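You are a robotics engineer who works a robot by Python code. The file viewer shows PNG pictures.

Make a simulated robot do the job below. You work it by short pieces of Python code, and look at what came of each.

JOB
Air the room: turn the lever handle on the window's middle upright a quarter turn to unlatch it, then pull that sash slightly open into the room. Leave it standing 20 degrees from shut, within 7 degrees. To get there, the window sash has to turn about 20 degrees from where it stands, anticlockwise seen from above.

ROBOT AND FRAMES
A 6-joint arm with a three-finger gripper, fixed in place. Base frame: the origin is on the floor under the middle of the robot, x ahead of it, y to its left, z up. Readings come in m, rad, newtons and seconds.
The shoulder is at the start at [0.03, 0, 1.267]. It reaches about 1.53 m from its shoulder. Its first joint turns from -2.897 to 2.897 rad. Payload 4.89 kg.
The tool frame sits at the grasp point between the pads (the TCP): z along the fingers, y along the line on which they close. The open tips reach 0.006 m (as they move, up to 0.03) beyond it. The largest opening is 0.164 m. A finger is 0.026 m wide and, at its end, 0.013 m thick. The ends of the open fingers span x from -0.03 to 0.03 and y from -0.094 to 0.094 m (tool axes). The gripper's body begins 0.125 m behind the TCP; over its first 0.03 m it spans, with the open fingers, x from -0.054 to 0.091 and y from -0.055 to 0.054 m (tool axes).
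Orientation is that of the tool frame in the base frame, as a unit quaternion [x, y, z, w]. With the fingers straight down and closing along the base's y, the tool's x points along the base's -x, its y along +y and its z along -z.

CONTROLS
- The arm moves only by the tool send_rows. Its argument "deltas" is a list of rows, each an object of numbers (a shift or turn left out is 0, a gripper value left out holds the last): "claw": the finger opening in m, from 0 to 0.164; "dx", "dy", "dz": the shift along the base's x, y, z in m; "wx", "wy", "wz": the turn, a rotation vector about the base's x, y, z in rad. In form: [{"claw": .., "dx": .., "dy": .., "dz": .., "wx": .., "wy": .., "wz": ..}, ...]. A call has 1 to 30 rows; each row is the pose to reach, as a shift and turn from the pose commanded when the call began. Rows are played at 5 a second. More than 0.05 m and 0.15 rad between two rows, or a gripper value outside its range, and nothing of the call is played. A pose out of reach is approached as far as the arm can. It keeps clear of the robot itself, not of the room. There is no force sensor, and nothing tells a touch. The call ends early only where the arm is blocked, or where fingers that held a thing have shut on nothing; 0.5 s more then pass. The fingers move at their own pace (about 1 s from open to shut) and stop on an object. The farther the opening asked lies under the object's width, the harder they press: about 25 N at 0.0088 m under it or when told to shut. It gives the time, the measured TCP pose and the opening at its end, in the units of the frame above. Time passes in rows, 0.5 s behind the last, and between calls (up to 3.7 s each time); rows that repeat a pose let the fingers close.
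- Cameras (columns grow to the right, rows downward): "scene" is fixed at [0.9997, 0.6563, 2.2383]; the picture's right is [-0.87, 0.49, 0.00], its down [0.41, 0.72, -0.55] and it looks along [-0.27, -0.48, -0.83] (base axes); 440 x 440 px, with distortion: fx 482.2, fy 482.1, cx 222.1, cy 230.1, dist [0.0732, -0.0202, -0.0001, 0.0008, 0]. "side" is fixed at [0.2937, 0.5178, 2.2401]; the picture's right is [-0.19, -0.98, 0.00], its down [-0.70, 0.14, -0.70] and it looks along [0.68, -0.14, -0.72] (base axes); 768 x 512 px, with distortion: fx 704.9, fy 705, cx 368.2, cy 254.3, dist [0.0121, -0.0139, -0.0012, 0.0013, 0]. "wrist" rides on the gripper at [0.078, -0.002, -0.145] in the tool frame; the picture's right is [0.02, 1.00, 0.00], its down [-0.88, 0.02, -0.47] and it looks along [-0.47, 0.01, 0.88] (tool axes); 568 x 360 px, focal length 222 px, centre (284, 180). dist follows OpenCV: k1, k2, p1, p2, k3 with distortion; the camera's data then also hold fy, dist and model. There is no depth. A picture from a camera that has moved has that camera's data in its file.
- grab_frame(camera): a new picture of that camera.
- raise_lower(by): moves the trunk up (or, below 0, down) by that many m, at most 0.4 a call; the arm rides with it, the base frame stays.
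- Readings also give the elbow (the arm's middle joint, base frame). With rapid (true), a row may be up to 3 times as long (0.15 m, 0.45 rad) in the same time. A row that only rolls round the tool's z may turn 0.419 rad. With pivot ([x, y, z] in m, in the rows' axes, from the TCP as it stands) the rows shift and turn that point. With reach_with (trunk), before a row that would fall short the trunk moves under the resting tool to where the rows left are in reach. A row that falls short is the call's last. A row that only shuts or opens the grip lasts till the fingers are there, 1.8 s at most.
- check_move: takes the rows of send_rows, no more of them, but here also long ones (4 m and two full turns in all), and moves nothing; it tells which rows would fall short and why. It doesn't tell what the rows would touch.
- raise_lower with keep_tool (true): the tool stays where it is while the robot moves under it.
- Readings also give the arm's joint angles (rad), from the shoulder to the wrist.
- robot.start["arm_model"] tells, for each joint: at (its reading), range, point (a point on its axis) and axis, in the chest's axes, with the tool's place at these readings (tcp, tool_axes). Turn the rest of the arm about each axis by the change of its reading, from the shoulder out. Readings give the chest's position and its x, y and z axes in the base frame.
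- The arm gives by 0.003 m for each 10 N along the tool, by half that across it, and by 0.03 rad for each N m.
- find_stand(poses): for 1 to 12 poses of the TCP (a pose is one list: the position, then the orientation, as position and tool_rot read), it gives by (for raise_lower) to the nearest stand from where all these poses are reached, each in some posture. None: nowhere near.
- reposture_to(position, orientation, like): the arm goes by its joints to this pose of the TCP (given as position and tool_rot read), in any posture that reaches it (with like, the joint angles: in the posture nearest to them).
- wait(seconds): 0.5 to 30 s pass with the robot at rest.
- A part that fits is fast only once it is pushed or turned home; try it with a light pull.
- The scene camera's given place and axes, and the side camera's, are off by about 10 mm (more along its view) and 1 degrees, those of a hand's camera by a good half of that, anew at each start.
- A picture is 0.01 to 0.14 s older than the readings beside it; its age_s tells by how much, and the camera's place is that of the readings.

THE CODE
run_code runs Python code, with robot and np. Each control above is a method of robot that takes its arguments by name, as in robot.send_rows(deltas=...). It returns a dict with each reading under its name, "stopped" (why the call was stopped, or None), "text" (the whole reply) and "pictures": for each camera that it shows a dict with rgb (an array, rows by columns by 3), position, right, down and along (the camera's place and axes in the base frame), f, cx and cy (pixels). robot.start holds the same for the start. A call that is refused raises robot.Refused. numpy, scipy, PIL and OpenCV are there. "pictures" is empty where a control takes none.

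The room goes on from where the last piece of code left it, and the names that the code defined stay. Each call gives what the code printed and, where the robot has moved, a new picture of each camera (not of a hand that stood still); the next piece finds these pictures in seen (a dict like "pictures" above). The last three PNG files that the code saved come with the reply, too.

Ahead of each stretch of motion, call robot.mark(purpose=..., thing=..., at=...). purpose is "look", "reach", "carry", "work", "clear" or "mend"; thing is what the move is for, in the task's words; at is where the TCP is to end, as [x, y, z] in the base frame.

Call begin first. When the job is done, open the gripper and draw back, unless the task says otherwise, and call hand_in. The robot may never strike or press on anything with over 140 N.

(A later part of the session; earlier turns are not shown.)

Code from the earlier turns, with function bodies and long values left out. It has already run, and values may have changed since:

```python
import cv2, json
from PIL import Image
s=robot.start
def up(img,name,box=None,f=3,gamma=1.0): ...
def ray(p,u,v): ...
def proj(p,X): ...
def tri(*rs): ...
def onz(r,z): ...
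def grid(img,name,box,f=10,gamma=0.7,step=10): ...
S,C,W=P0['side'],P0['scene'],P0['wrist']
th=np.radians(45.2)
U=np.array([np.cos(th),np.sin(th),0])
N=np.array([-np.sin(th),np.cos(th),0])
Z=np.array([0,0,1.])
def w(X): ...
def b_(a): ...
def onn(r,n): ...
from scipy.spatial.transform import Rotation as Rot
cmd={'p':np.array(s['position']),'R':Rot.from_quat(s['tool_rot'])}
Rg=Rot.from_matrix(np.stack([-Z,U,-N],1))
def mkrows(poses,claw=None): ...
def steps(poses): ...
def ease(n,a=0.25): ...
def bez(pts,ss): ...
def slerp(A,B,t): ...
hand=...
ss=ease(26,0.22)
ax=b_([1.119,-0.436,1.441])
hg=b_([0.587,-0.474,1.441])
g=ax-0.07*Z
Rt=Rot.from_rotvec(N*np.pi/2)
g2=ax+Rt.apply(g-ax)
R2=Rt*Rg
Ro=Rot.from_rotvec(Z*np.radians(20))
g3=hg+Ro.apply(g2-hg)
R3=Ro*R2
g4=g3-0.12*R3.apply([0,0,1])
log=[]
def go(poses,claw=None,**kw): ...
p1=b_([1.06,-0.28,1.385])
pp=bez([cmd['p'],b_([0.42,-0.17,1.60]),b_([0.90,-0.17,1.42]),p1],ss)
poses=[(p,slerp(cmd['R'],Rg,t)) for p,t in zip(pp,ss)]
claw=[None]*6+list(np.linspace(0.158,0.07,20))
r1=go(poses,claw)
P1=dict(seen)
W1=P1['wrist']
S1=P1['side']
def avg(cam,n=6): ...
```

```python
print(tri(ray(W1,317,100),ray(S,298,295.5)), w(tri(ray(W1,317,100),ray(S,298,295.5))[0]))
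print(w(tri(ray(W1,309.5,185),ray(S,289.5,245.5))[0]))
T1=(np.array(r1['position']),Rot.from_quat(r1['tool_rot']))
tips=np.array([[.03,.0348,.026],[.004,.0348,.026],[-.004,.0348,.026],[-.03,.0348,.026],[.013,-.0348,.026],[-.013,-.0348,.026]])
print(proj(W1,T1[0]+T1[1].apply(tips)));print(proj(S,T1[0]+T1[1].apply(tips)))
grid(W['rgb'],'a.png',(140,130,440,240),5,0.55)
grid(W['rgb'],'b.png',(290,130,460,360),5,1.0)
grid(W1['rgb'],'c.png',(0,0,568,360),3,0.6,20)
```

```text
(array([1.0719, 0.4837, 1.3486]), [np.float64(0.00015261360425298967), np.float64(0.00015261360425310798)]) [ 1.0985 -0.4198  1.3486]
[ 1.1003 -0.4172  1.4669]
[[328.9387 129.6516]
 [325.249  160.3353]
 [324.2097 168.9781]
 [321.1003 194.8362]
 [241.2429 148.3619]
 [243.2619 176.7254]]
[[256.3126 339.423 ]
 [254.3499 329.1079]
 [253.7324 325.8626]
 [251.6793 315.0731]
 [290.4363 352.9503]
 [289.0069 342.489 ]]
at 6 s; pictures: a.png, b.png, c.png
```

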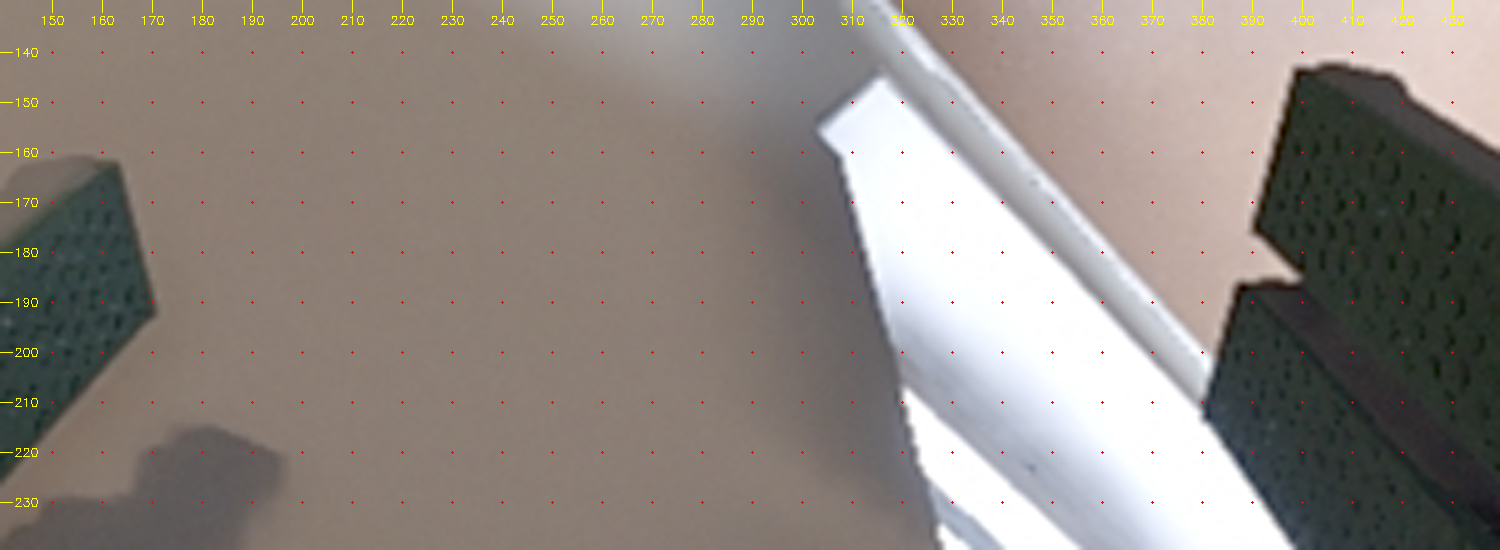

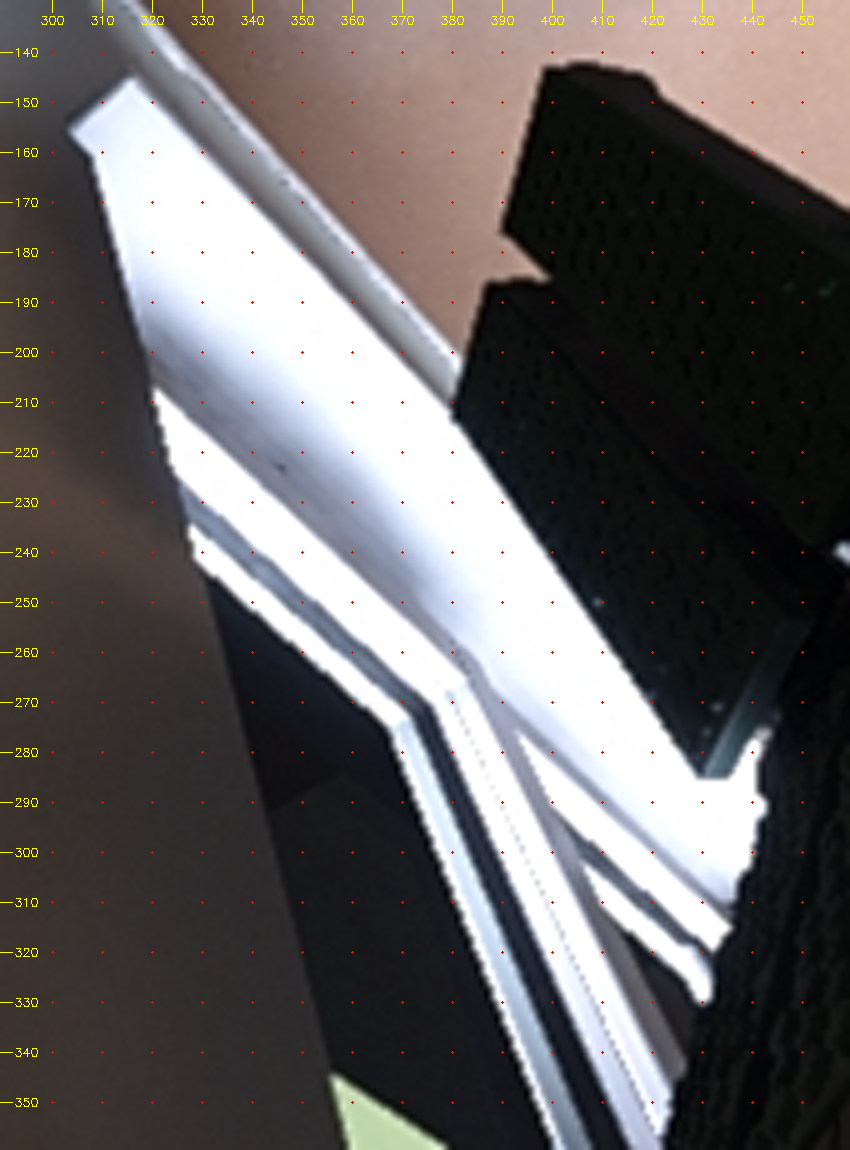

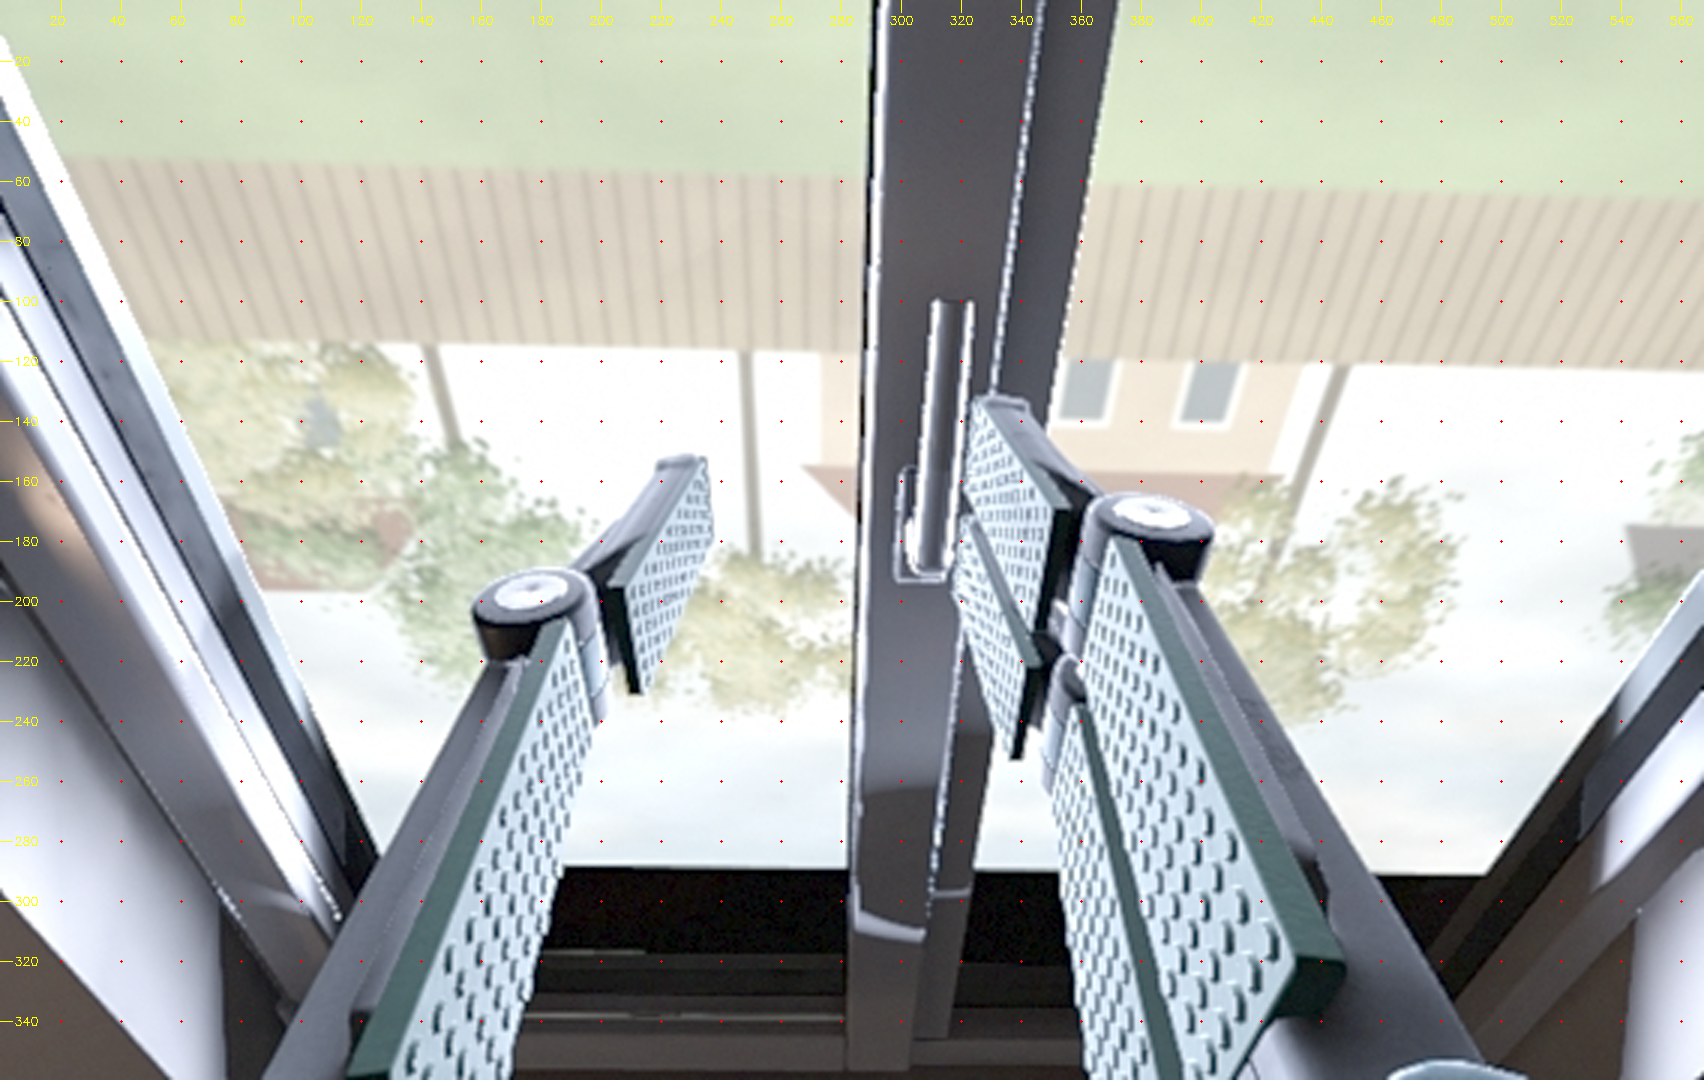

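```python
from scipy.optimize import least_squares
T0=(np.array(s['position']),Rot.from_quat(s['tool_rot']))
def corr(p,e):
    M=np.stack([p['right'],p['down'],p['along']],1)
    M2=M@Rot.from_rotvec(e[3:]).as_matrix()
    q=dict(p);q['position']=p['position']+M@e[:3];q['right'],q['down'],q['along']=M2.T
    return q
init=dict(th=th,nf=-0.465,uh=0.58,nh=-0.46,zh=1.18,u1=0.645,u2=1.07,u3=1.13,zb=1.11,ua=1.105,za=1.46,nl=-0.42,zl=1.345,zs=1.01,ns=-0.34,nw=-0.40,us=0.53,ur=0.555,ur2=1.75,us2=1.78,zt1=0.026,zt0=0.006,zt2=0.028,rw=0.014,rh=0.034,rt=0.01,dn=0.005)
names=list(init)
def tool(T,x): return T[0]+T[1].apply(x)
def obs(m):
    Um=np.array([np.cos(m['th']),np.sin(m['th']),0]);Nm=np.array([-Um[1],Um[0],0])
    B=lambda u,n,z:u*Um+n*Nm+z*Z
    g=type('o',(),m)
    O=[]  # cam kind, picture, X, dir, uv, sigma
    def pt(k,p,X,uv,sg=1.0,d=None):O.append((k,p,X,d,uv,sg))
    h=0.0348
    for x,y,uv in[(.03,h,(324,131.5)),(.004,h,(320.5,162.5)),(-.004,h,(320,171)),(-.03,h,(316.7,197.5)),(.013,-h,(235,151.5)),(-.013,-h,(237.5,179.5))]: pt('w',W1,tool(T1,[x,y,g.zt1]),uv,1.2)
    for x,y,uv in[(.03,h,(256,342.3)),(-.03,h,(251,318.5)),(-.013,-h,(289,345))]: pt('s',S,tool(T1,[x,y,g.zt1]),uv)
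    h=0.0819
    for x,y,uv in[(.03,h,(398.5,143.3)),(.004,h,(390,176)),(-.004,h,(387,186.3)),(-.03,h,(380,213)),(.013,-h,(163.3,162)),(-.013,-h,(170.8,192.3))]: pt('w',W,tool(T0,[x,y,g.zt0]),uv,1.5)
    pt('s',S,B(g.uh,g.nh,g.zh),(579.5,480.5));pt('c',C,B(g.uh,g.nh,g.zh),(198.3,264))
    pt('s',S,B(g.u1,g.nf,g.zb),(537.5,476),1.5);pt('c',C,B(g.u1,g.nf,g.zb),(190.3,296))
    pt('s',S,B(g.u2,g.nf,g.zb),(333,363.5),1.5);pt('w',W,B(g.u2,g.nf,g.zb),(383.5,266))
    pt('c',C,B(g.u2,g.nf,g.zb),(141.5,439),1.5,Um);pt('w',W,B(g.u1,g.nf,g.zb),(320.5,207.5),1,Um)
    pt('s',S,B(g.u2,g.nf,1.5),(320,210),1.5,Z);pt('s',S,B(g.u3,g.nf,1.5),(290,210),1,Z);pt('s',S,B(g.u3,g.nf,1.1),(308.5,360),1,Z)
    pt('w',W1,B(g.u2,g.nf,1.35),(292,100),1,Z);pt('w',W1,B(g.u2,g.nf,1.5),(288,210),1,Z)
    pt('w',W1,B(g.u3,g.nf,1.35),(334.5,100),1,Z);pt('w',W1,B(g.u3,g.nf,1.25),(346.5,1),1,Z);pt('w',W1,B(g.u3,g.nf,1.75),(310.5,290),1,Z)
    pt('w',W1,B(g.u1,g.nf,1.4),(0,117.5),2,Z);pt('w',W1,B(g.u1,g.nf,1.7),(106,295),2,Z)
    pt('w',W,B(g.us,g.ns,g.zs),(316.3,145));pt('c',C,B(g.us,g.ns,g.zs),(246.5,283))
    pt('w',W,B(g.us,g.nw,g.zs),(303.3,155.7));pt('c',C,B(g.us,g.nw,g.zs),(227,278.5))
    pt('w',W,B(g.ur,g.nw,g.zs),(308,161));pt('c',C,B(g.ur,g.nw,g.zs),(224.5,285.5))
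    pt('w',W,B(g.ur,g.nw,1.5),(359.5,359),1,Z);pt('w',W1,B(g.ur,g.nw,1.7),(0,296),1.5,Z);pt('w',W1,B(g.ur,g.nw,2.0),(57.5,359),1.5,Z);pt('c',C,B(g.ur,g.nw,1.7),(231,1),1,Z)
    pt('s',S,B(1.0,g.ns,g.zs),(418,511),2,Um);pt('s',S,B(g.us2,g.ns,g.zs),(55.5,287),1.5);pt('c',C,B(1.0,g.ns,g.zs),(203.5,439),1,Um);pt('w',W,B(1.0,g.ns,g.zs),(379,210),1,Um)
    pt('s',S,B(g.us2,g.nw,g.zs),(75.5,271));pt('s',S,B(g.ur2,g.nw,g.zs),(82.5,275))
    pt('c',C,np.array([0,0,0.02]),(330,305),4)
    pt('s',S,B(g.ua,g.nl,g.zl),(297.5,295),1);pt('w',W1,B(g.ua,g.nl,g.zl),(317.2,100),1)
    pt('s',S,B(g.ua,g.nl+g.dn,g.za),(289.5,246),1.5);pt('w',W1,B(g.ua,g.nl+g.dn,g.za),(309.7,185),1.5)
    pt('s',S,B(g.ua+g.rw,g.nf,g.za+g.rh),(297.5,211));pt('s',S,B(g.ua-g.rw,g.nf,g.za+g.rh),(311.5,217.5));pt('s',S,B(g.ua-g.rw,g.nf,g.za-g.rh),(313.8,248));pt('s',S,B(g.ua-g.rw,g.nf+g.rt,g.za+g.rh),(308,221.5))
    pt('w',W1,B(g.ua-g.rw,g.nf+g.rt,g.za+g.rh),(297.7,193.7));pt('w',W1,B(g.ua-g.rw,g.nf,g.za-g.rh),(299,154.7))
    for f in extra: f(pt,B,g,Um,Nm)
    return O
extra=[]
sig={'s':np.r_[.008,.008,.015,[np.radians(.8)]*3],'c':np.r_[.008,.008,.015,[np.radians(.8)]*3],'w':np.r_[.004,.004,.007,[np.radians(.5)]*3]}
def res(x,verbose=False):
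    E={'s':x[:6],'c':x[6:12],'w':x[12:18]};m=dict(zip(names,x[18:]))
    r=[E[k]/sig[k] for k in E]
    r.append([(m['zt0']-.006)/.001,(m['zt1']-.026)/.003,(m['zt2']-.028)/.003,(m['dn']-.005)/.003,(m['nh']-m['nf']-.004)/.003,(m['ua']-(m['u2']+m['u3'])/2)/.003])
    cache={}
    for k,p,X,d,uv,sg in obs(m):
        if id(p) not in cache: cache[id(p)]=corr(p,E[k])
        q=cache[id(p)]
        if d is None: e=proj(q,X)[0]-uv
        else:
            o,rd=ray(q,*uv);nn=np.cross(X-o,d);nn/=np.linalg.norm(nn);e=np.array([rd@nn*q['f']/(rd@q['along'])])
        if verbose and np.abs(e/sg).max()>1.2: print(k,uv,e)
        r.append(e/sg)
    return np.concatenate(r)
def fit():
    global E,M
    o=least_squares(res,np.r_[np.zeros(18),list(init.values())],x_scale=0.01)
    sd=np.sqrt(np.diag(np.linalg.pinv(o.jac.T@o.jac)))
    res(o.x,True);print('cost',o.cost,len(o.fun))
    E={'s':o.x[:6],'c':o.x[6:12],'w':o.x[12:18]};M=dict(zip(names,o.x[18:]));print(E)
    print({k:f'{v:.4f}±{e:.4f}' for (k,v),e in zip(M.items(),sd[18:])},np.degrees(M['th']))
    Um=np.array([np.cos(M['th']),np.sin(M['th']),0]);Nm=np.array([-Um[1],Um[0],0])
    A=M['ua']*Um+M['nl']*Nm+M['za']*Z;H=M['uh']*Um+M['nh']*Nm+M['za']*Z
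    print('axis',A,w(A),'hinge',H,w(H));return A,H,Um,Nm
A,H,Um,Nm=fit()
```

```text
w (106, 295) [-3.6134]
cost 12.514490468844652 125
{'s': array([ 0.0105, -0.0035,  0.007 , -0.0001, -0.0092,  0.0073]), 'c': array([ 0.0004, -0.003 , -0.0026,  0.0132,  0.0022, -0.0079]), 'w': array([ 0.0037, -0.0028,  0.0044, -0.0016,  0.0033,  0.0048])}
{'th': '0.7902±0.0042', 'nf': '-0.4662±0.0039', 'uh': '0.5906±0.0044', 'nh': '-0.4625±0.0041', 'zh': '1.1928±0.0063', 'u1': '0.6542±0.0042', 'u2': '1.0740±0.0022', 'u3': '1.1332±0.0023', 'zb': '1.1322±0.0046', 'ua': '1.1035±0.0020', 'za': '1.4677±0.0013', 'nl': '-0.4268±0.0044', 'zl': '1.3487±0.0012', 'zs': '1.0299±0.0059', 'ns': '-0.3458±0.0035', 'nw': '-0.4038±0.0028', 'us': '0.5233±0.0031', 'ur': '0.5488±0.0027', 'ur2': '1.7529±0.0090', 'us2': '1.7768±0.0091', 'zt1': '0.0265±0.0013', 'zt0': '0.0056±0.0009', 'zt2': '0.0280±0.0030', 'rw': '0.0139±0.0008', 'rh': '0.0326±0.0009', 'rt': '0.0108±0.0019', 'dn': '0.0038±0.0021'} 45.27303338125186
axis [1.0798 0.4836 1.4677] [ 1.104  -0.4254  1.4677] hinge [0.7442 0.0941 1.4677] [ 0.5911 -0.4618  1.4677]
at 6 s; pictures: none, as the robot has not moved
```

```python
pg=b_([1.104,-0.418,1.396])
pp=bez([cmd['p'],b_([1.10,-0.31,1.394]),b_([1.104,-0.34,1.396]),pg],ease(9,0.35))
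poses=[(p,Rg) for p in pp]
robot.mark(purpose='reach',thing='lever handle',at=[float(x) for x in pg])
r2=go(poses,[None]*5+[0.066,0.06,0.055,0.05])
```

```text
t: 8.0
position: [1.0739, 0.4882, 1.3951]
tool_rot: [0.268, 0.655, -0.269, 0.653]
gripper_width: 0.0495
joint angles: [-0.696, 0.951, 0.0, 1.974, -1.567, 1.477, 1.567]
elbow: [0.3988, 0.3091, 1.6091]
joints allow a turn about the tool's z of: [1.396, -4.538]
trunk travel left (down, up): [-0.314, 0.076]
chest position: [-0.0006, 0.0005, 1.2662]
chest axes: [[1.0, -0.0001, 0.0], [0.0001, 1.0, 0.0], [0.0, 0.0, 1.0]]
stopped None w [ 1.1031 -0.418   1.3951] err [-0.0009 -0.     -0.0009] rot err [0.0021 0.0024 0.0028]
at 8 s; pictures: scene, wrist, side
```

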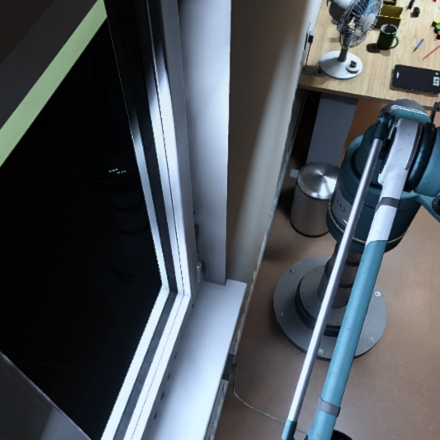

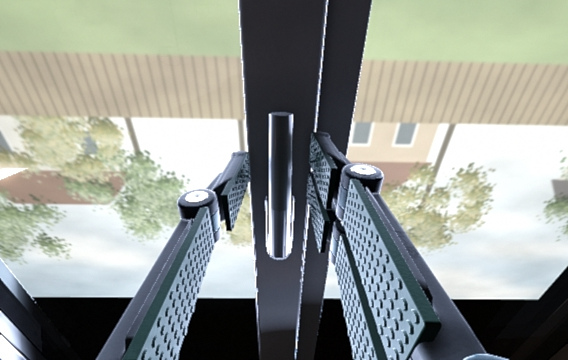

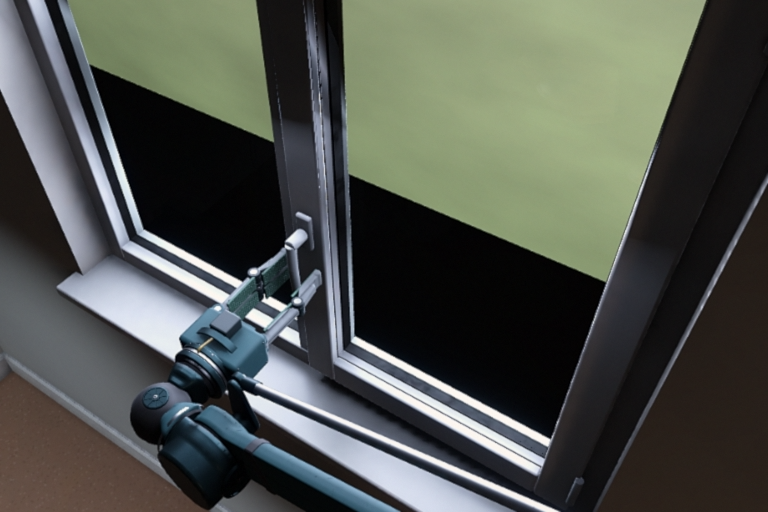

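```python
P2=dict(seen);W2=P2['wrist'];S2=P2['side'];T2=(np.array(r2['position']),Rot.from_quat(r2['tool_rot']))
grid(W2['rgb'],'a.png',(230,100,340,200),9,0.6)
grid(W2['rgb'],'b.png',(230,180,340,280),9,0.6)
grid(S2['rgb'],'c.png',(240,205,340,320),9,0.7)
q=corr(W2,E['w']);print(proj(q,[A+M['dn']*Nm,A+(M['zl']-M['za'])*Z]))
```

```text
[[277.4753 252.417 ]
 [279.0783 113.1738]]
at 8 s; pictures: a.png, b.png, c.png
```

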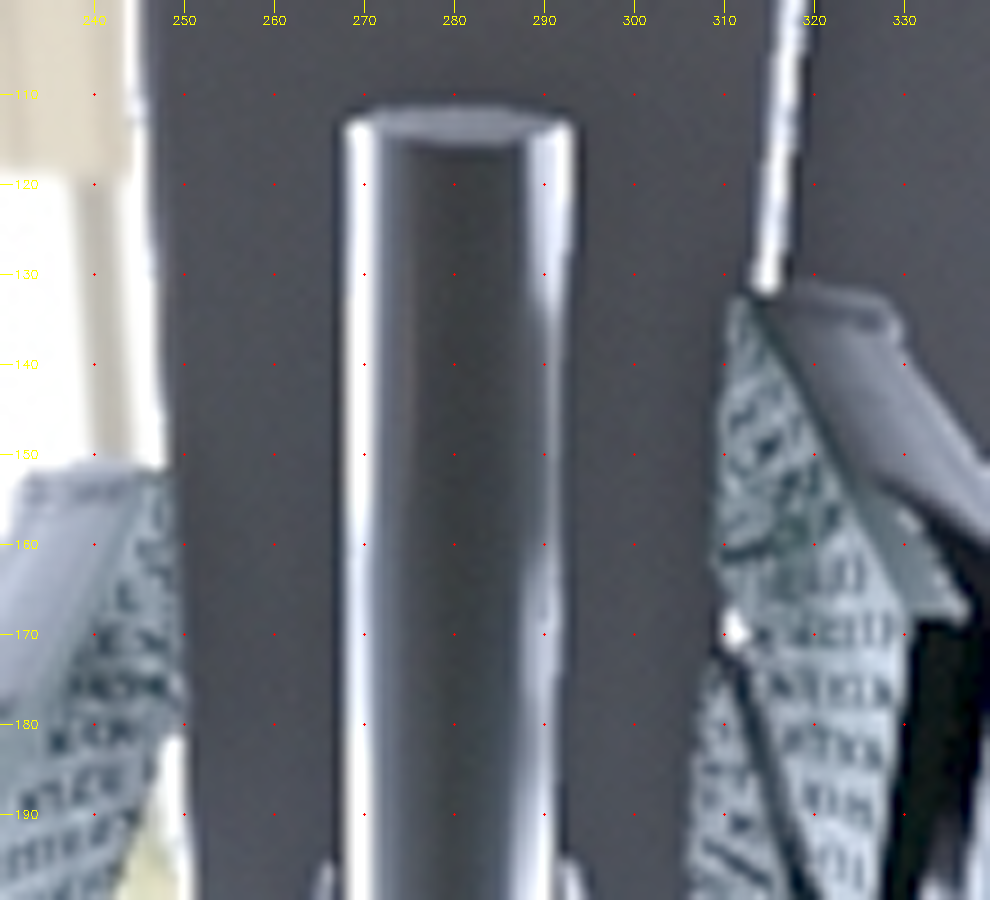

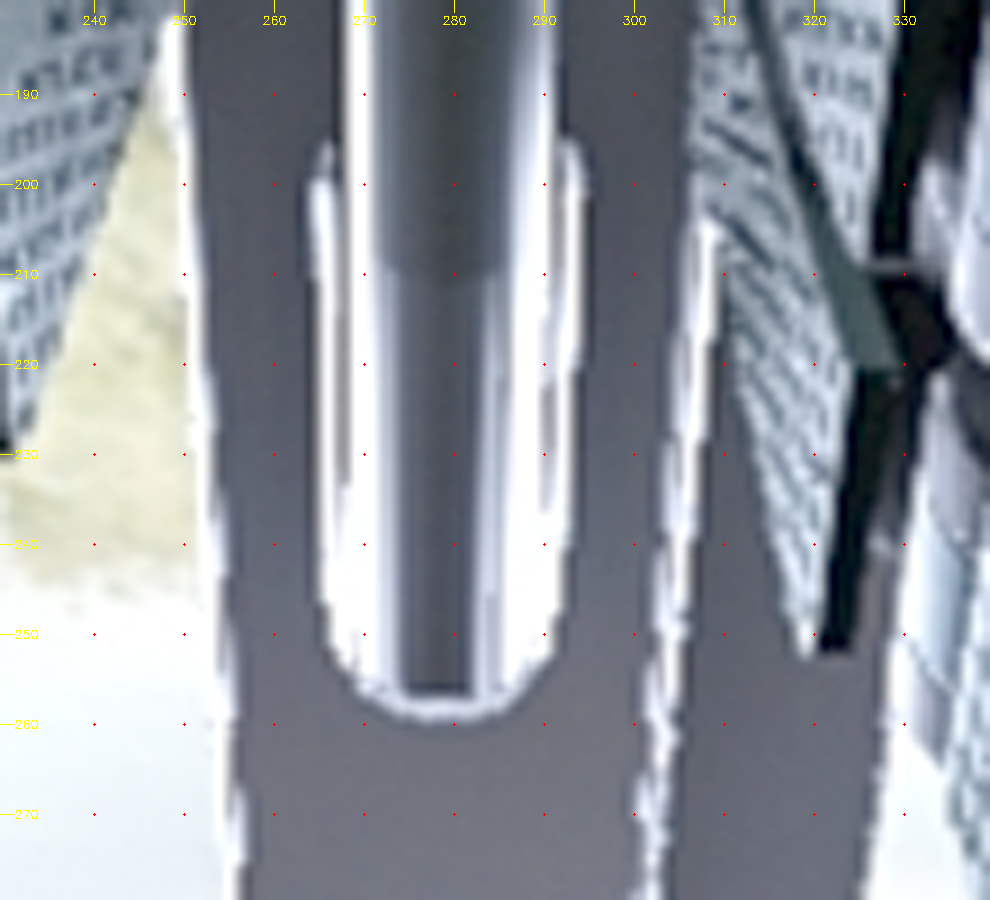

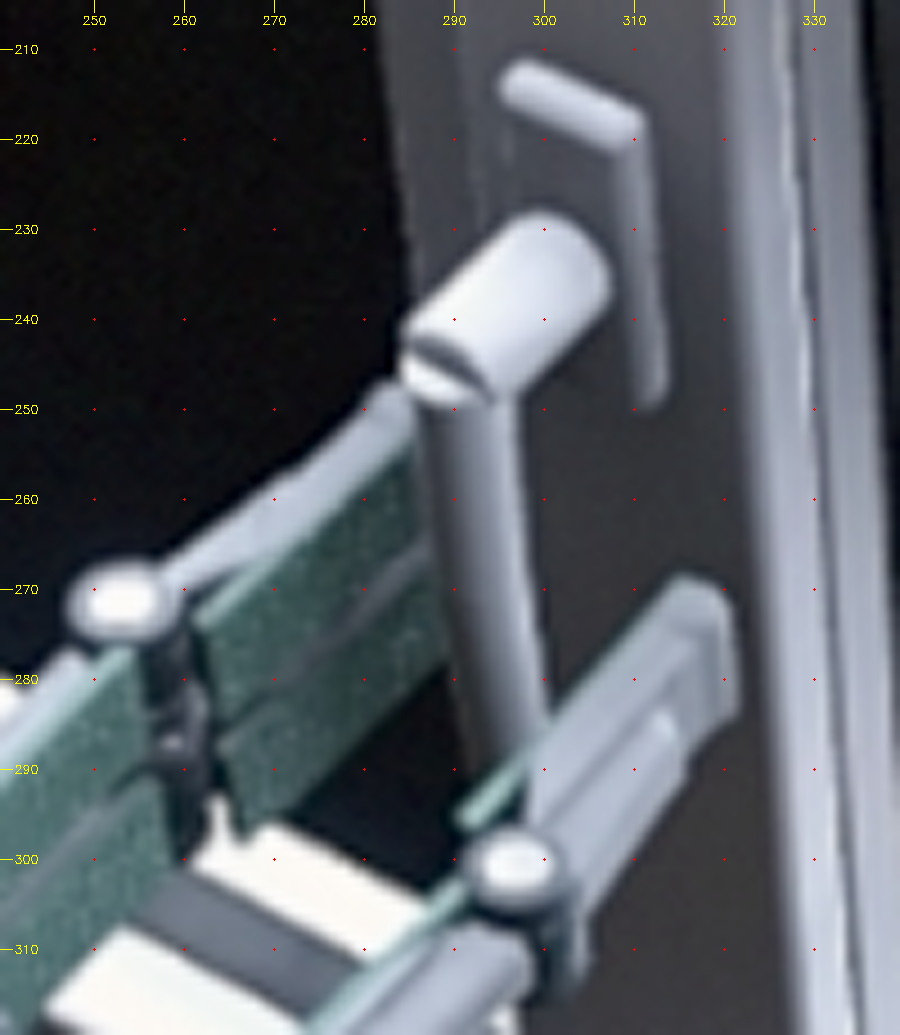

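```python
def ex2(pt,B,g,Um,Nm):
    pt('w',W2,B(g.ua,g.nl,g.zl),(280.5,113.3));pt('w',W2,B(g.ua,g.nl+g.dn,g.za),(278.6,250.5),1.5)
    pt('w',W2,B(g.ua-g.rw,g.nf,g.za-g.rh),(265,195));pt('w',W2,B(g.ua+g.rw,g.nf,g.za-g.rh),(294,195))
    pt('w',W2,B(g.u2,g.nf,1.35),(244.5,110),1.5,Z);pt('w',W2,B(g.u2,g.nf,1.5),(254.5,270),1.5,Z)
    pt('w',W2,B(g.u3,g.nf,1.35),(317,110),1,Z);pt('w',W2,B(g.u3,g.nf,1.5),(302.5,270),1,Z)
    h=0.02475
    for x,y,uv in[(.03,h,(310.5,132)),(-.03,h,(305.7,197)),(.013,-h,(248.5,151.5)),(-.013,-h,(250,179))]: pt('w',W2,tool(T2,[x,y,g.zt2]),uv,1.2)
    pt('s',S,tool(T2,[-.013,-h,g.zt2]),(314.5,268.3))
extra=[ex2]
A,H,Um,Nm=fit()
q=corr(W2,E['w']);print('lever dia',25*((A-0.11*Z-q['position'])@q['along'])/q['f'])
```

```text
w (170.8, 192.3) [2.1705 0.9308]
w (106, 295) [-3.5154]
cost 16.367876060262034 147
{'s': array([ 0.0104, -0.003 ,  0.0077,  0.0003, -0.0091,  0.0076]), 'c': array([ 0.0002, -0.003 , -0.0028,  0.013 ,  0.0024, -0.0076]), 'w': array([ 0.0032, -0.003 ,  0.0037, -0.0017,  0.0045,  0.0058])}
{'th': '0.7895±0.0039', 'nf': '-0.4658±0.0038', 'uh': '0.5912±0.0041', 'nh': '-0.4621±0.0040', 'zh': '1.1929±0.0059', 'u1': '0.6548±0.0040', 'u2': '1.0747±0.0019', 'u3': '1.1338±0.0020', 'zb': '1.1323±0.0040', 'ua': '1.1042±0.0017', 'za': '1.4675±0.0010', 'nl': '-0.4268±0.0042', 'zl': '1.3484±0.0007', 'zs': '1.0296±0.0054', 'ns': '-0.3453±0.0032', 'nw': '-0.4035±0.0026', 'us': '0.5238±0.0030', 'ur': '0.5490±0.0027', 'ur2': '1.7537±0.0086', 'us2': '1.7775±0.0086', 'zt1': '0.0268±0.0012', 'zt0': '0.0055±0.0009', 'zt2': '0.0280±0.0013', 'rw': '0.0143±0.0005', 'rh': '0.0324±0.0008', 'rt': '0.0110±0.0018', 'dn': '0.0033±0.0018'} 45.23565190475444
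axis [1.0806 0.4835 1.4675] [ 1.1045 -0.4261  1.4675] hinge [0.7444 0.0944 1.4675] [ 0.5915 -0.4617  1.4675]
lever dia 0.016702996100498232
at 8 s; pictures: none, as the robot has not moved
```

```python
pg2=b_([1.1048,-0.424,1.396])
robot.mark(purpose='reach',thing='lever handle',at=[float(x) for x in pg2])
r3=go([((pg+pg2)/2,Rg),(pg2,Rg),(pg2,Rg)],[0.04,0.03,0.0])
def turnpose(a):
    R=Rot.from_rotvec(Nm*a);return (A+R.apply(pg2-A),R*Rg)
if 0.010<r3['gripper_width']<0.022:
    robot.mark(purpose='work',thing='lever handle',at=[float(x) for x in turnpose(np.pi/2)[0]])
    r4=go([turnpose(np.radians(a)) for a in (2,5,8)])
```

```text
t: 9.2
position: [1.0799, 0.4834, 1.3953]
tool_rot: [0.269, 0.655, -0.269, 0.653]
gripper_width: 0.0163
joint angles: [-0.689, 0.955, 0.0, 1.97, -1.567, 1.47, 1.569]
elbow: [0.4061, 0.3079, 1.6075]
joints allow a turn about the tool's z of: [1.396, -4.538]
trunk travel left (down, up): [-0.314, 0.076]
chest position: [-0.0005, 0.0006, 1.2662]
chest axes: [[1.0, 0.0, -0.0001], [0.0, 1.0, -0.0001], [0.0001, 0.0001, 1.0]]
stopped None w [ 1.1039 -0.4256  1.3953] err [-0.0009 -0.0016 -0.0007] rot err [0.0026 0.0011 0.0015]
t: 10.1
position: [1.0759, 0.4825, 1.3965]
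tool_rot: [0.235, 0.668, -0.301, 0.639]
gripper_width: 0.0175
joint angles: [-0.691, 0.942, 0.0, 1.981, -1.569, 1.466, 1.471]
elbow: [0.4017, 0.3056, 1.6157]
joints allow a turn about the tool's z of: [1.571, -4.363]
trunk travel left (down, up): [-0.314, 0.076]
chest position: [0.0008, 0.0006, 1.2668]
chest axes: [[1.0, 0.0001, -0.0007], [-0.0001, 1.0, -0.0007], [0.0007, 0.0007, 1.0]]
stopped None w [ 1.1005 -0.4234  1.3965] err [ 0.0056  0.0006 -0.0002] rot err [ 0.0027 -0.0377  0.0034]
at 10 s; pictures: scene, wrist, side
```

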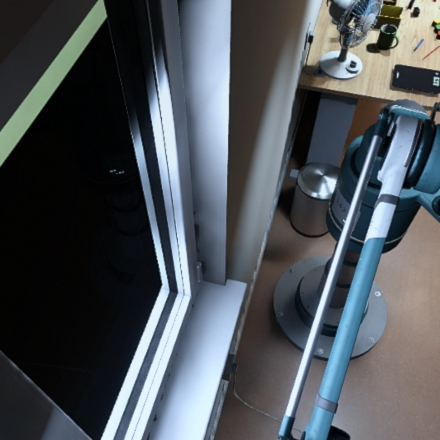

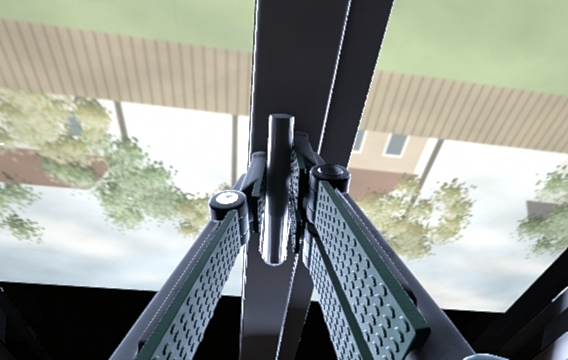

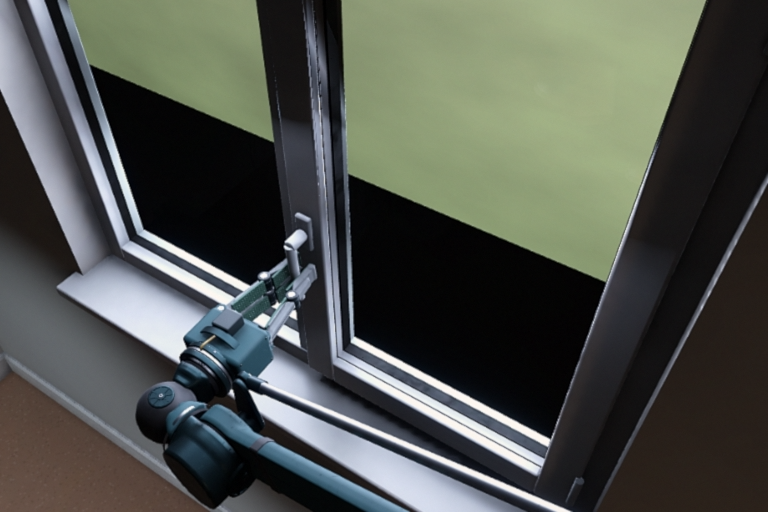

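```python
P4=dict(seen);W4=P4['wrist']
print(list(r3['pictures']),list(r4['pictures']))
def overlay(p,e,name,box,f,lines,gamma=0.6):
    q=corr(p,e)
    im=np.asarray(p['rgb'])[box[1]:box[3],box[0]:box[2]]
    im=(255*(im/255.)**gamma).astype(np.uint8)
    im=cv2.resize(im,None,fx=f,fy=f,interpolation=cv2.INTER_CUBIC).copy()
    for pts,col in lines:
        uv=((proj(q,np.array(pts))-box[:2]+.5)*f).astype(np.int32)
        cv2.polylines(im,[uv],False,col,1,cv2.LINE_AA)
    Image.fromarray(im).save(name)
def lever(a): return [A,A+Rot.from_rotvec(Nm*np.radians(a)).apply(-0.119*Z)]
overlay(W4,E['w'],'a.png',(220,90,350,280),5,[(lever(0),(255,0,0)),(lever(4),(0,255,0)),(lever(8),(0,128,255))])
grid(W4['rgb'],'b.png',(220,90,350,280),5,0.6)
if 'wrist' in r3['pictures']: overlay(r3['pictures']['wrist'],E['w'],'c.png',(220,90,350,280),5,[(lever(0),(255,0,0))])
```

```text
[] []
at 10 s; pictures: a.png, b.png
```

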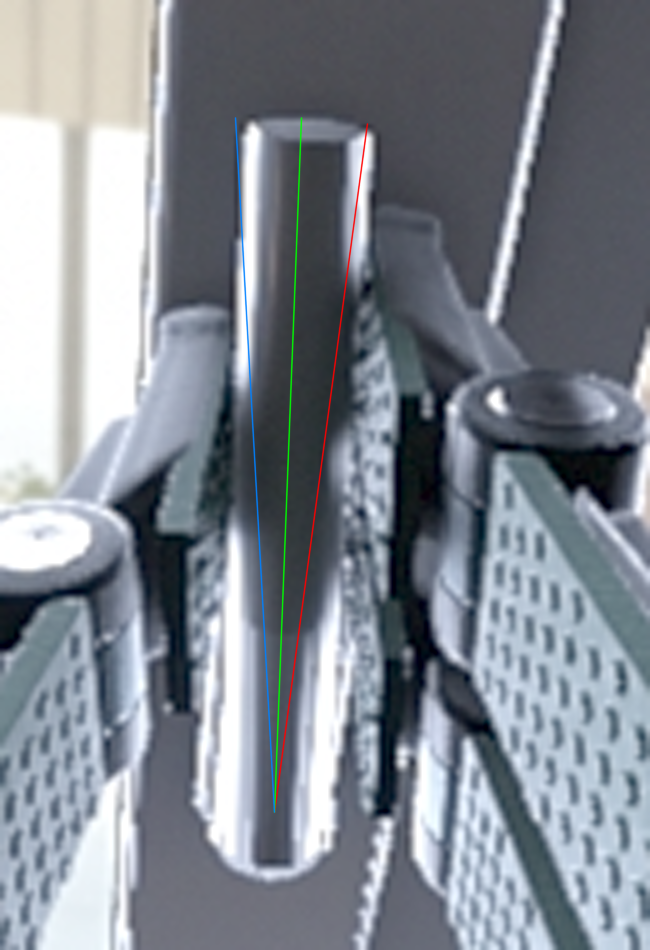

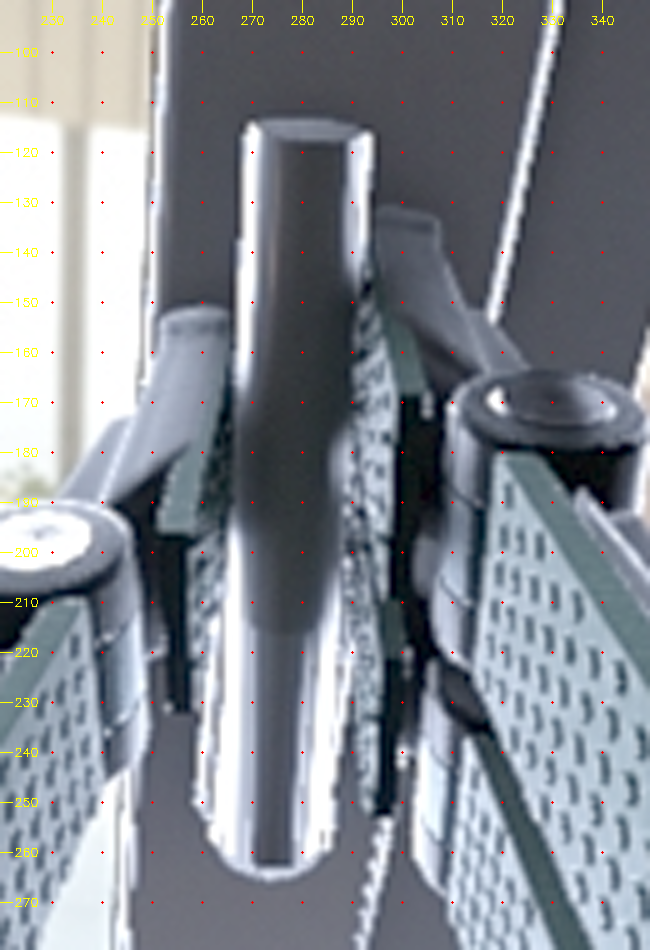

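```python
r5=go([turnpose(np.radians(a)) for a in (9,10)])
W5=robot.grab_frame(camera='wrist')['pictures']['wrist']
overlay(W5,E['w'],'a.png',(220,90,350,280),5,[(lever(0),(255,0,0)),(lever(4),(0,255,0)),(lever(8),(0,128,255))])
```

```text
t: 10.7
position: [1.0744, 0.4807, 1.3968]
tool_rot: [0.22, 0.672, -0.312, 0.634]
gripper_width: 0.0175
joint angles: [-0.691, 0.935, 0.0, 1.986, -1.571, 1.463, 1.431]
elbow: [0.3983, 0.3035, 1.6194]
joints allow a turn about the tool's z of: [1.571, -4.363]
trunk travel left (down, up): [-0.314, 0.076]
chest position: [0.0008, 0.0005, 1.2668]
chest axes: [[1.0, 0.0, -0.0007], [0.0, 1.0, -0.0007], [0.0007, 0.0007, 1.0]]
stopped None w [ 1.0981 -0.4236  1.3968] err [ 0.0058  0.0004 -0.0002] rot err [ 0.0009 -0.0336  0.0082]
at 11 s; pictures: scene, wrist, side, a.png
```

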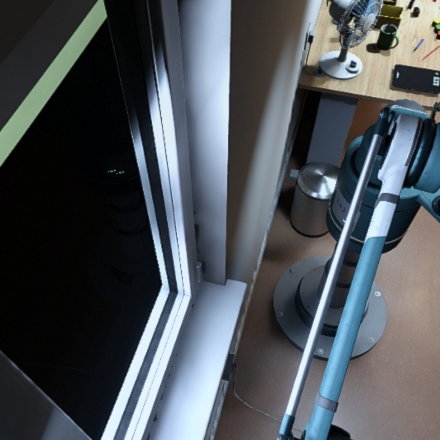

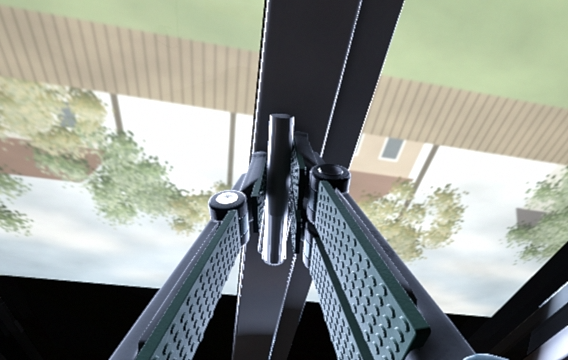

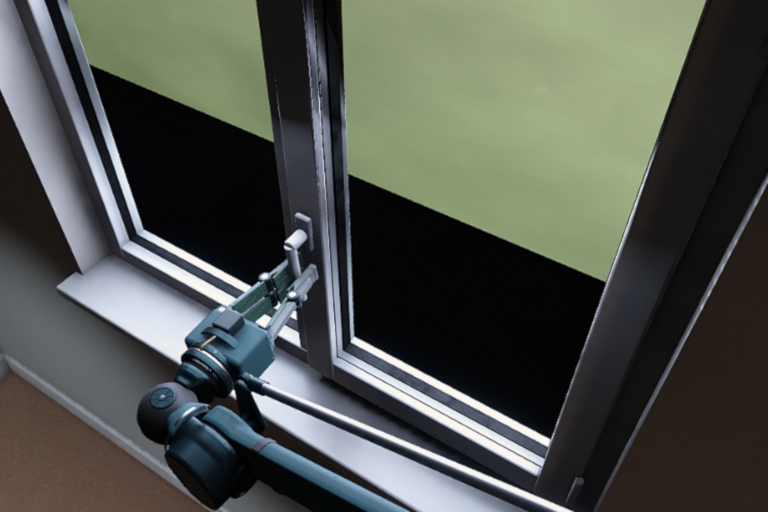

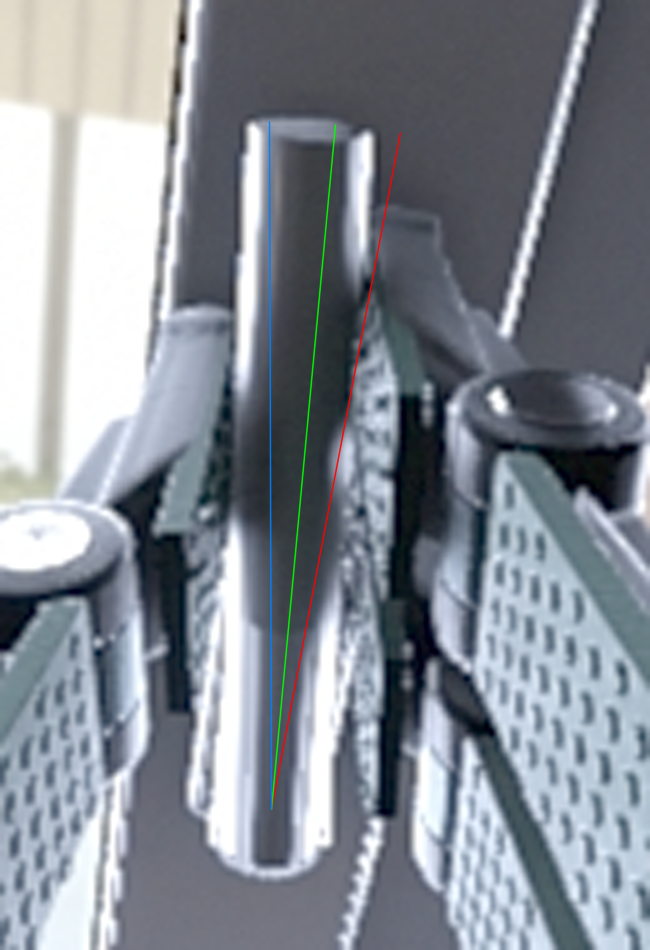

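```python
poses=[turnpose(np.radians(10+82.5*t)) for t in ease(16,0.2)]
print(steps(poses))
r6=go(poses)
W6=robot.grab_frame(camera='wrist')['pictures']['wrist']
overlay(W6,E['w'],'a.png',(220,90,350,280),5,[(lever(82),(255,0,0)),(lever(86),(0,255,0)),(lever(90),(0,128,255))])
```

```text
(np.float64(0.007521772494513708), 0.10529900450568208)
t: 14.2
position: [1.0277, 0.4326, 1.4683]
tool_rot: [-0.277, 0.654, -0.652, 0.264]
gripper_width: 0.0167
joint angles: [-0.684, 0.775, 0.0, 1.981, -1.56, 1.47, -0.016]
elbow: [0.3515, 0.2615, 1.6889]
joints allow a turn about the tool's z of: [2.967, -2.967]
trunk travel left (down, up): [-0.314, 0.076]
chest position: [0.0003, -0.0001, 1.2668]
chest axes: [[1.0, 0.0001, -0.0007], [-0.0001, 1.0, -0.0002], [0.0007, 0.0002, 1.0]]
stopped None w [ 1.0311 -0.4244  1.4683] err [-0.002  -0.0004 -0.002 ] rot err [ 0.0102 -0.0277 -0.0043]
at 14 s; pictures: scene, wrist, side, a.png
```

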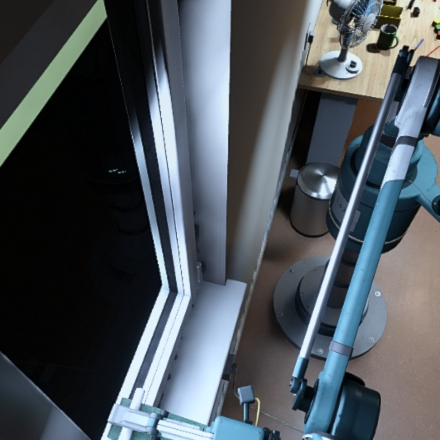

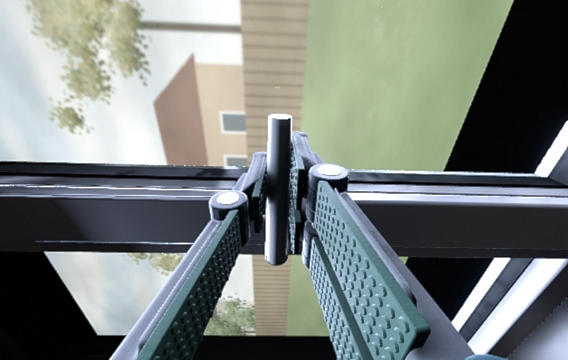

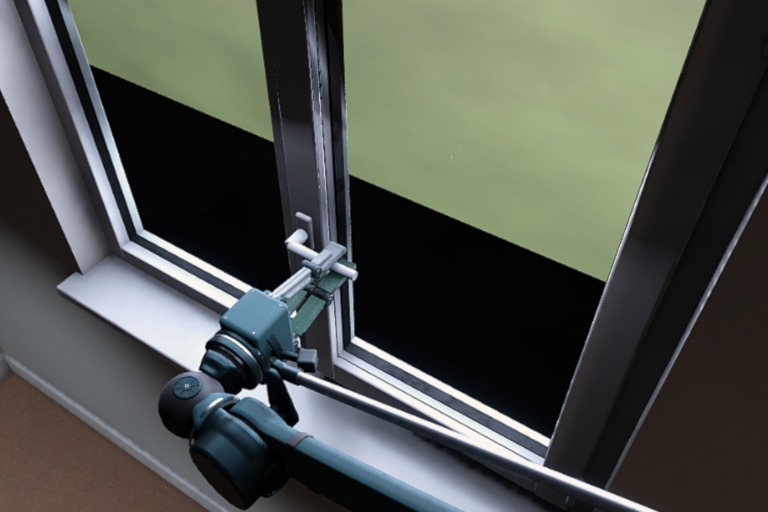

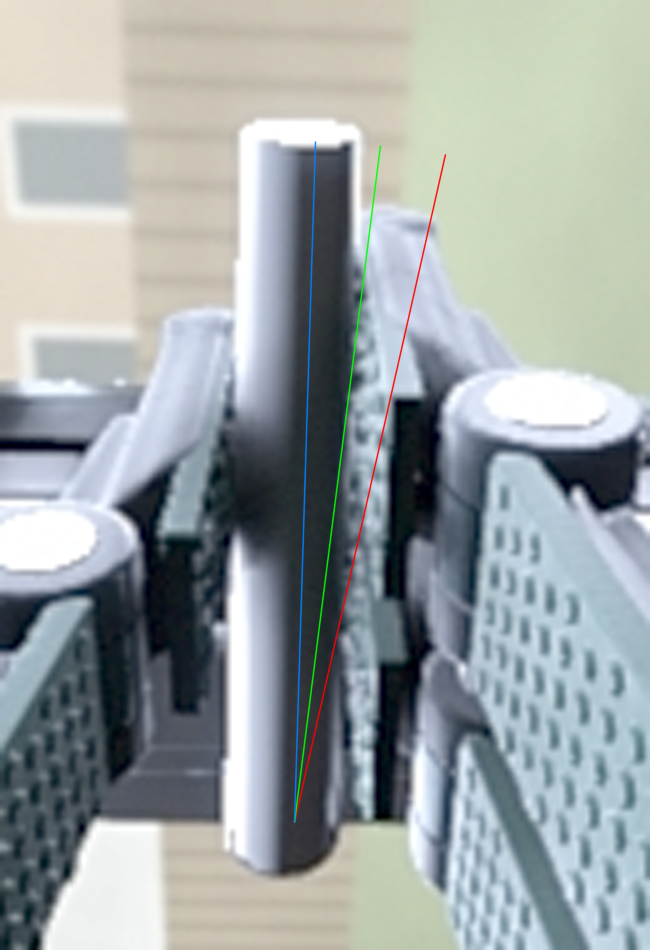

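```python
def openpose(b,a=90.7):
    p,R=turnpose(np.radians(a));Ro=Rot.from_rotvec(Z*np.radians(b));return (H+Ro.apply(p-H),Ro*R)
tt=ease(16,0.4)
poses=[openpose(20.2*t,92.5-1.8*min(1,(i+1)/5)) for i,t in enumerate(tt)]
print(steps(poses));ck=robot.check_move(deltas=mkrows(poses))['text'];print(ck)
if 'every row is in reach' in ck:
    robot.mark(purpose='work',thing='window sash',at=[float(x) for x in poses[-1][0]])
    r7=go(poses)
```

```text
(np.float64(0.013766345469906193), 0.031065722275041736)
every row is in reach
t: 17.7
position: [0.8946, 0.5103, 1.468]
tool_rot: [0.385, -0.594, 0.594, -0.382]
gripper_width: 0.016
joint angles: [-0.817, 0.552, 0.0, 2.157, -1.571, 1.241, -0.003]
elbow: [0.2434, 0.2258, 1.7698]
joints allow a turn about the tool's z of: [2.967, -2.967]
trunk travel left (down, up): [-0.314, 0.076]
chest position: [-0.0, -0.0002, 1.2668]
chest axes: [[1.0, 0.0, -0.0005], [0.0, 1.0, -0.0001], [0.0005, 0.0001, 1.0]]
stopped None w [ 0.9925 -0.2752  1.468 ] err [-0.0004 -0.0013 -0.    ] rot err [ 0.0058 -0.0071  0.0045]
at 18 s; pictures: scene, wrist, side
```

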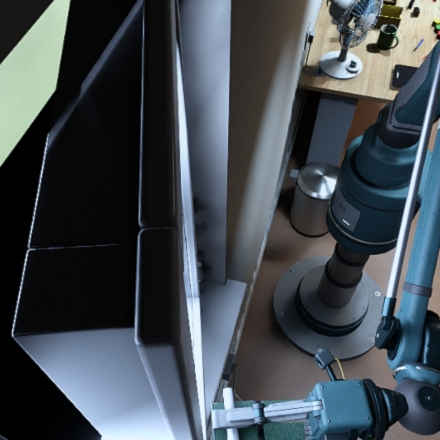

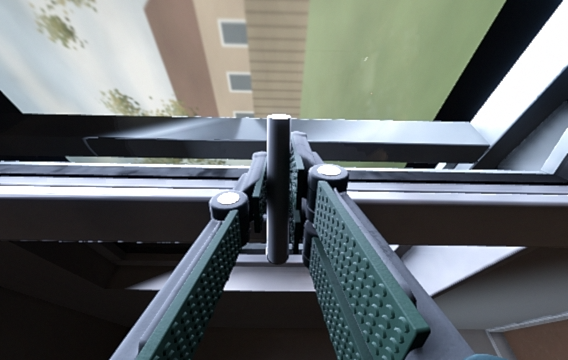

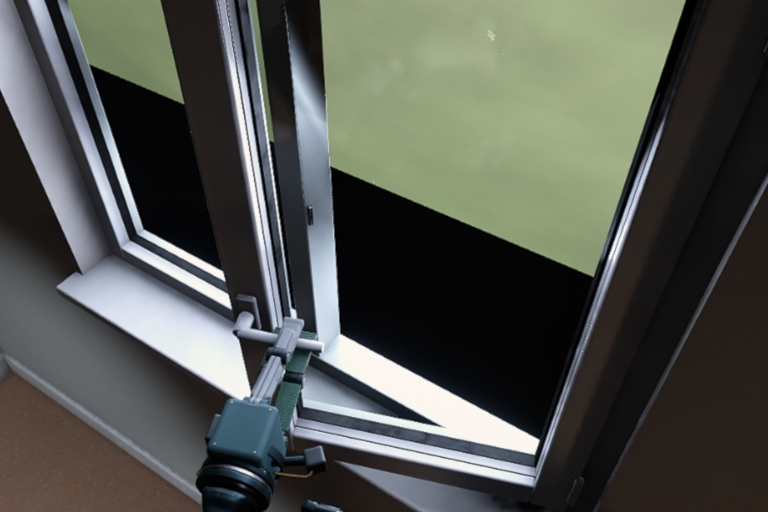

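```python
def sash(b):
    Ro=Rot.from_rotvec(Z*np.radians(b));B=lambda u,n,z:H+Ro.apply(u*Um+n*Nm+z*Z-H)
    return [B(M['u1'],M['nf'],M['zb']),B(M['u3'],M['nf'],M['zb']),B(M['u3'],M['nf'],1.85)]
overlay(seen['side'],E['s'],'a.png',(100,0,700,512),2,[(sash(13),(255,0,0)),(sash(20),(0,255,0)),(sash(27),(255,0,0))])
pe,Re=cmd['p'].copy(),cmd['R'];zd=Re.apply([0,0,1])
back=[(pe,Re)]+[(pe-zd*0.14*t,Re) for t in ease(8,0.4)]
print(robot.check_move(deltas=mkrows(back))['text'],back[-1][0])
```

```text
every row is in reach [0.7666 0.5697 1.468 ]
at 18 s; pictures: scene, wrist, side, a.png
```

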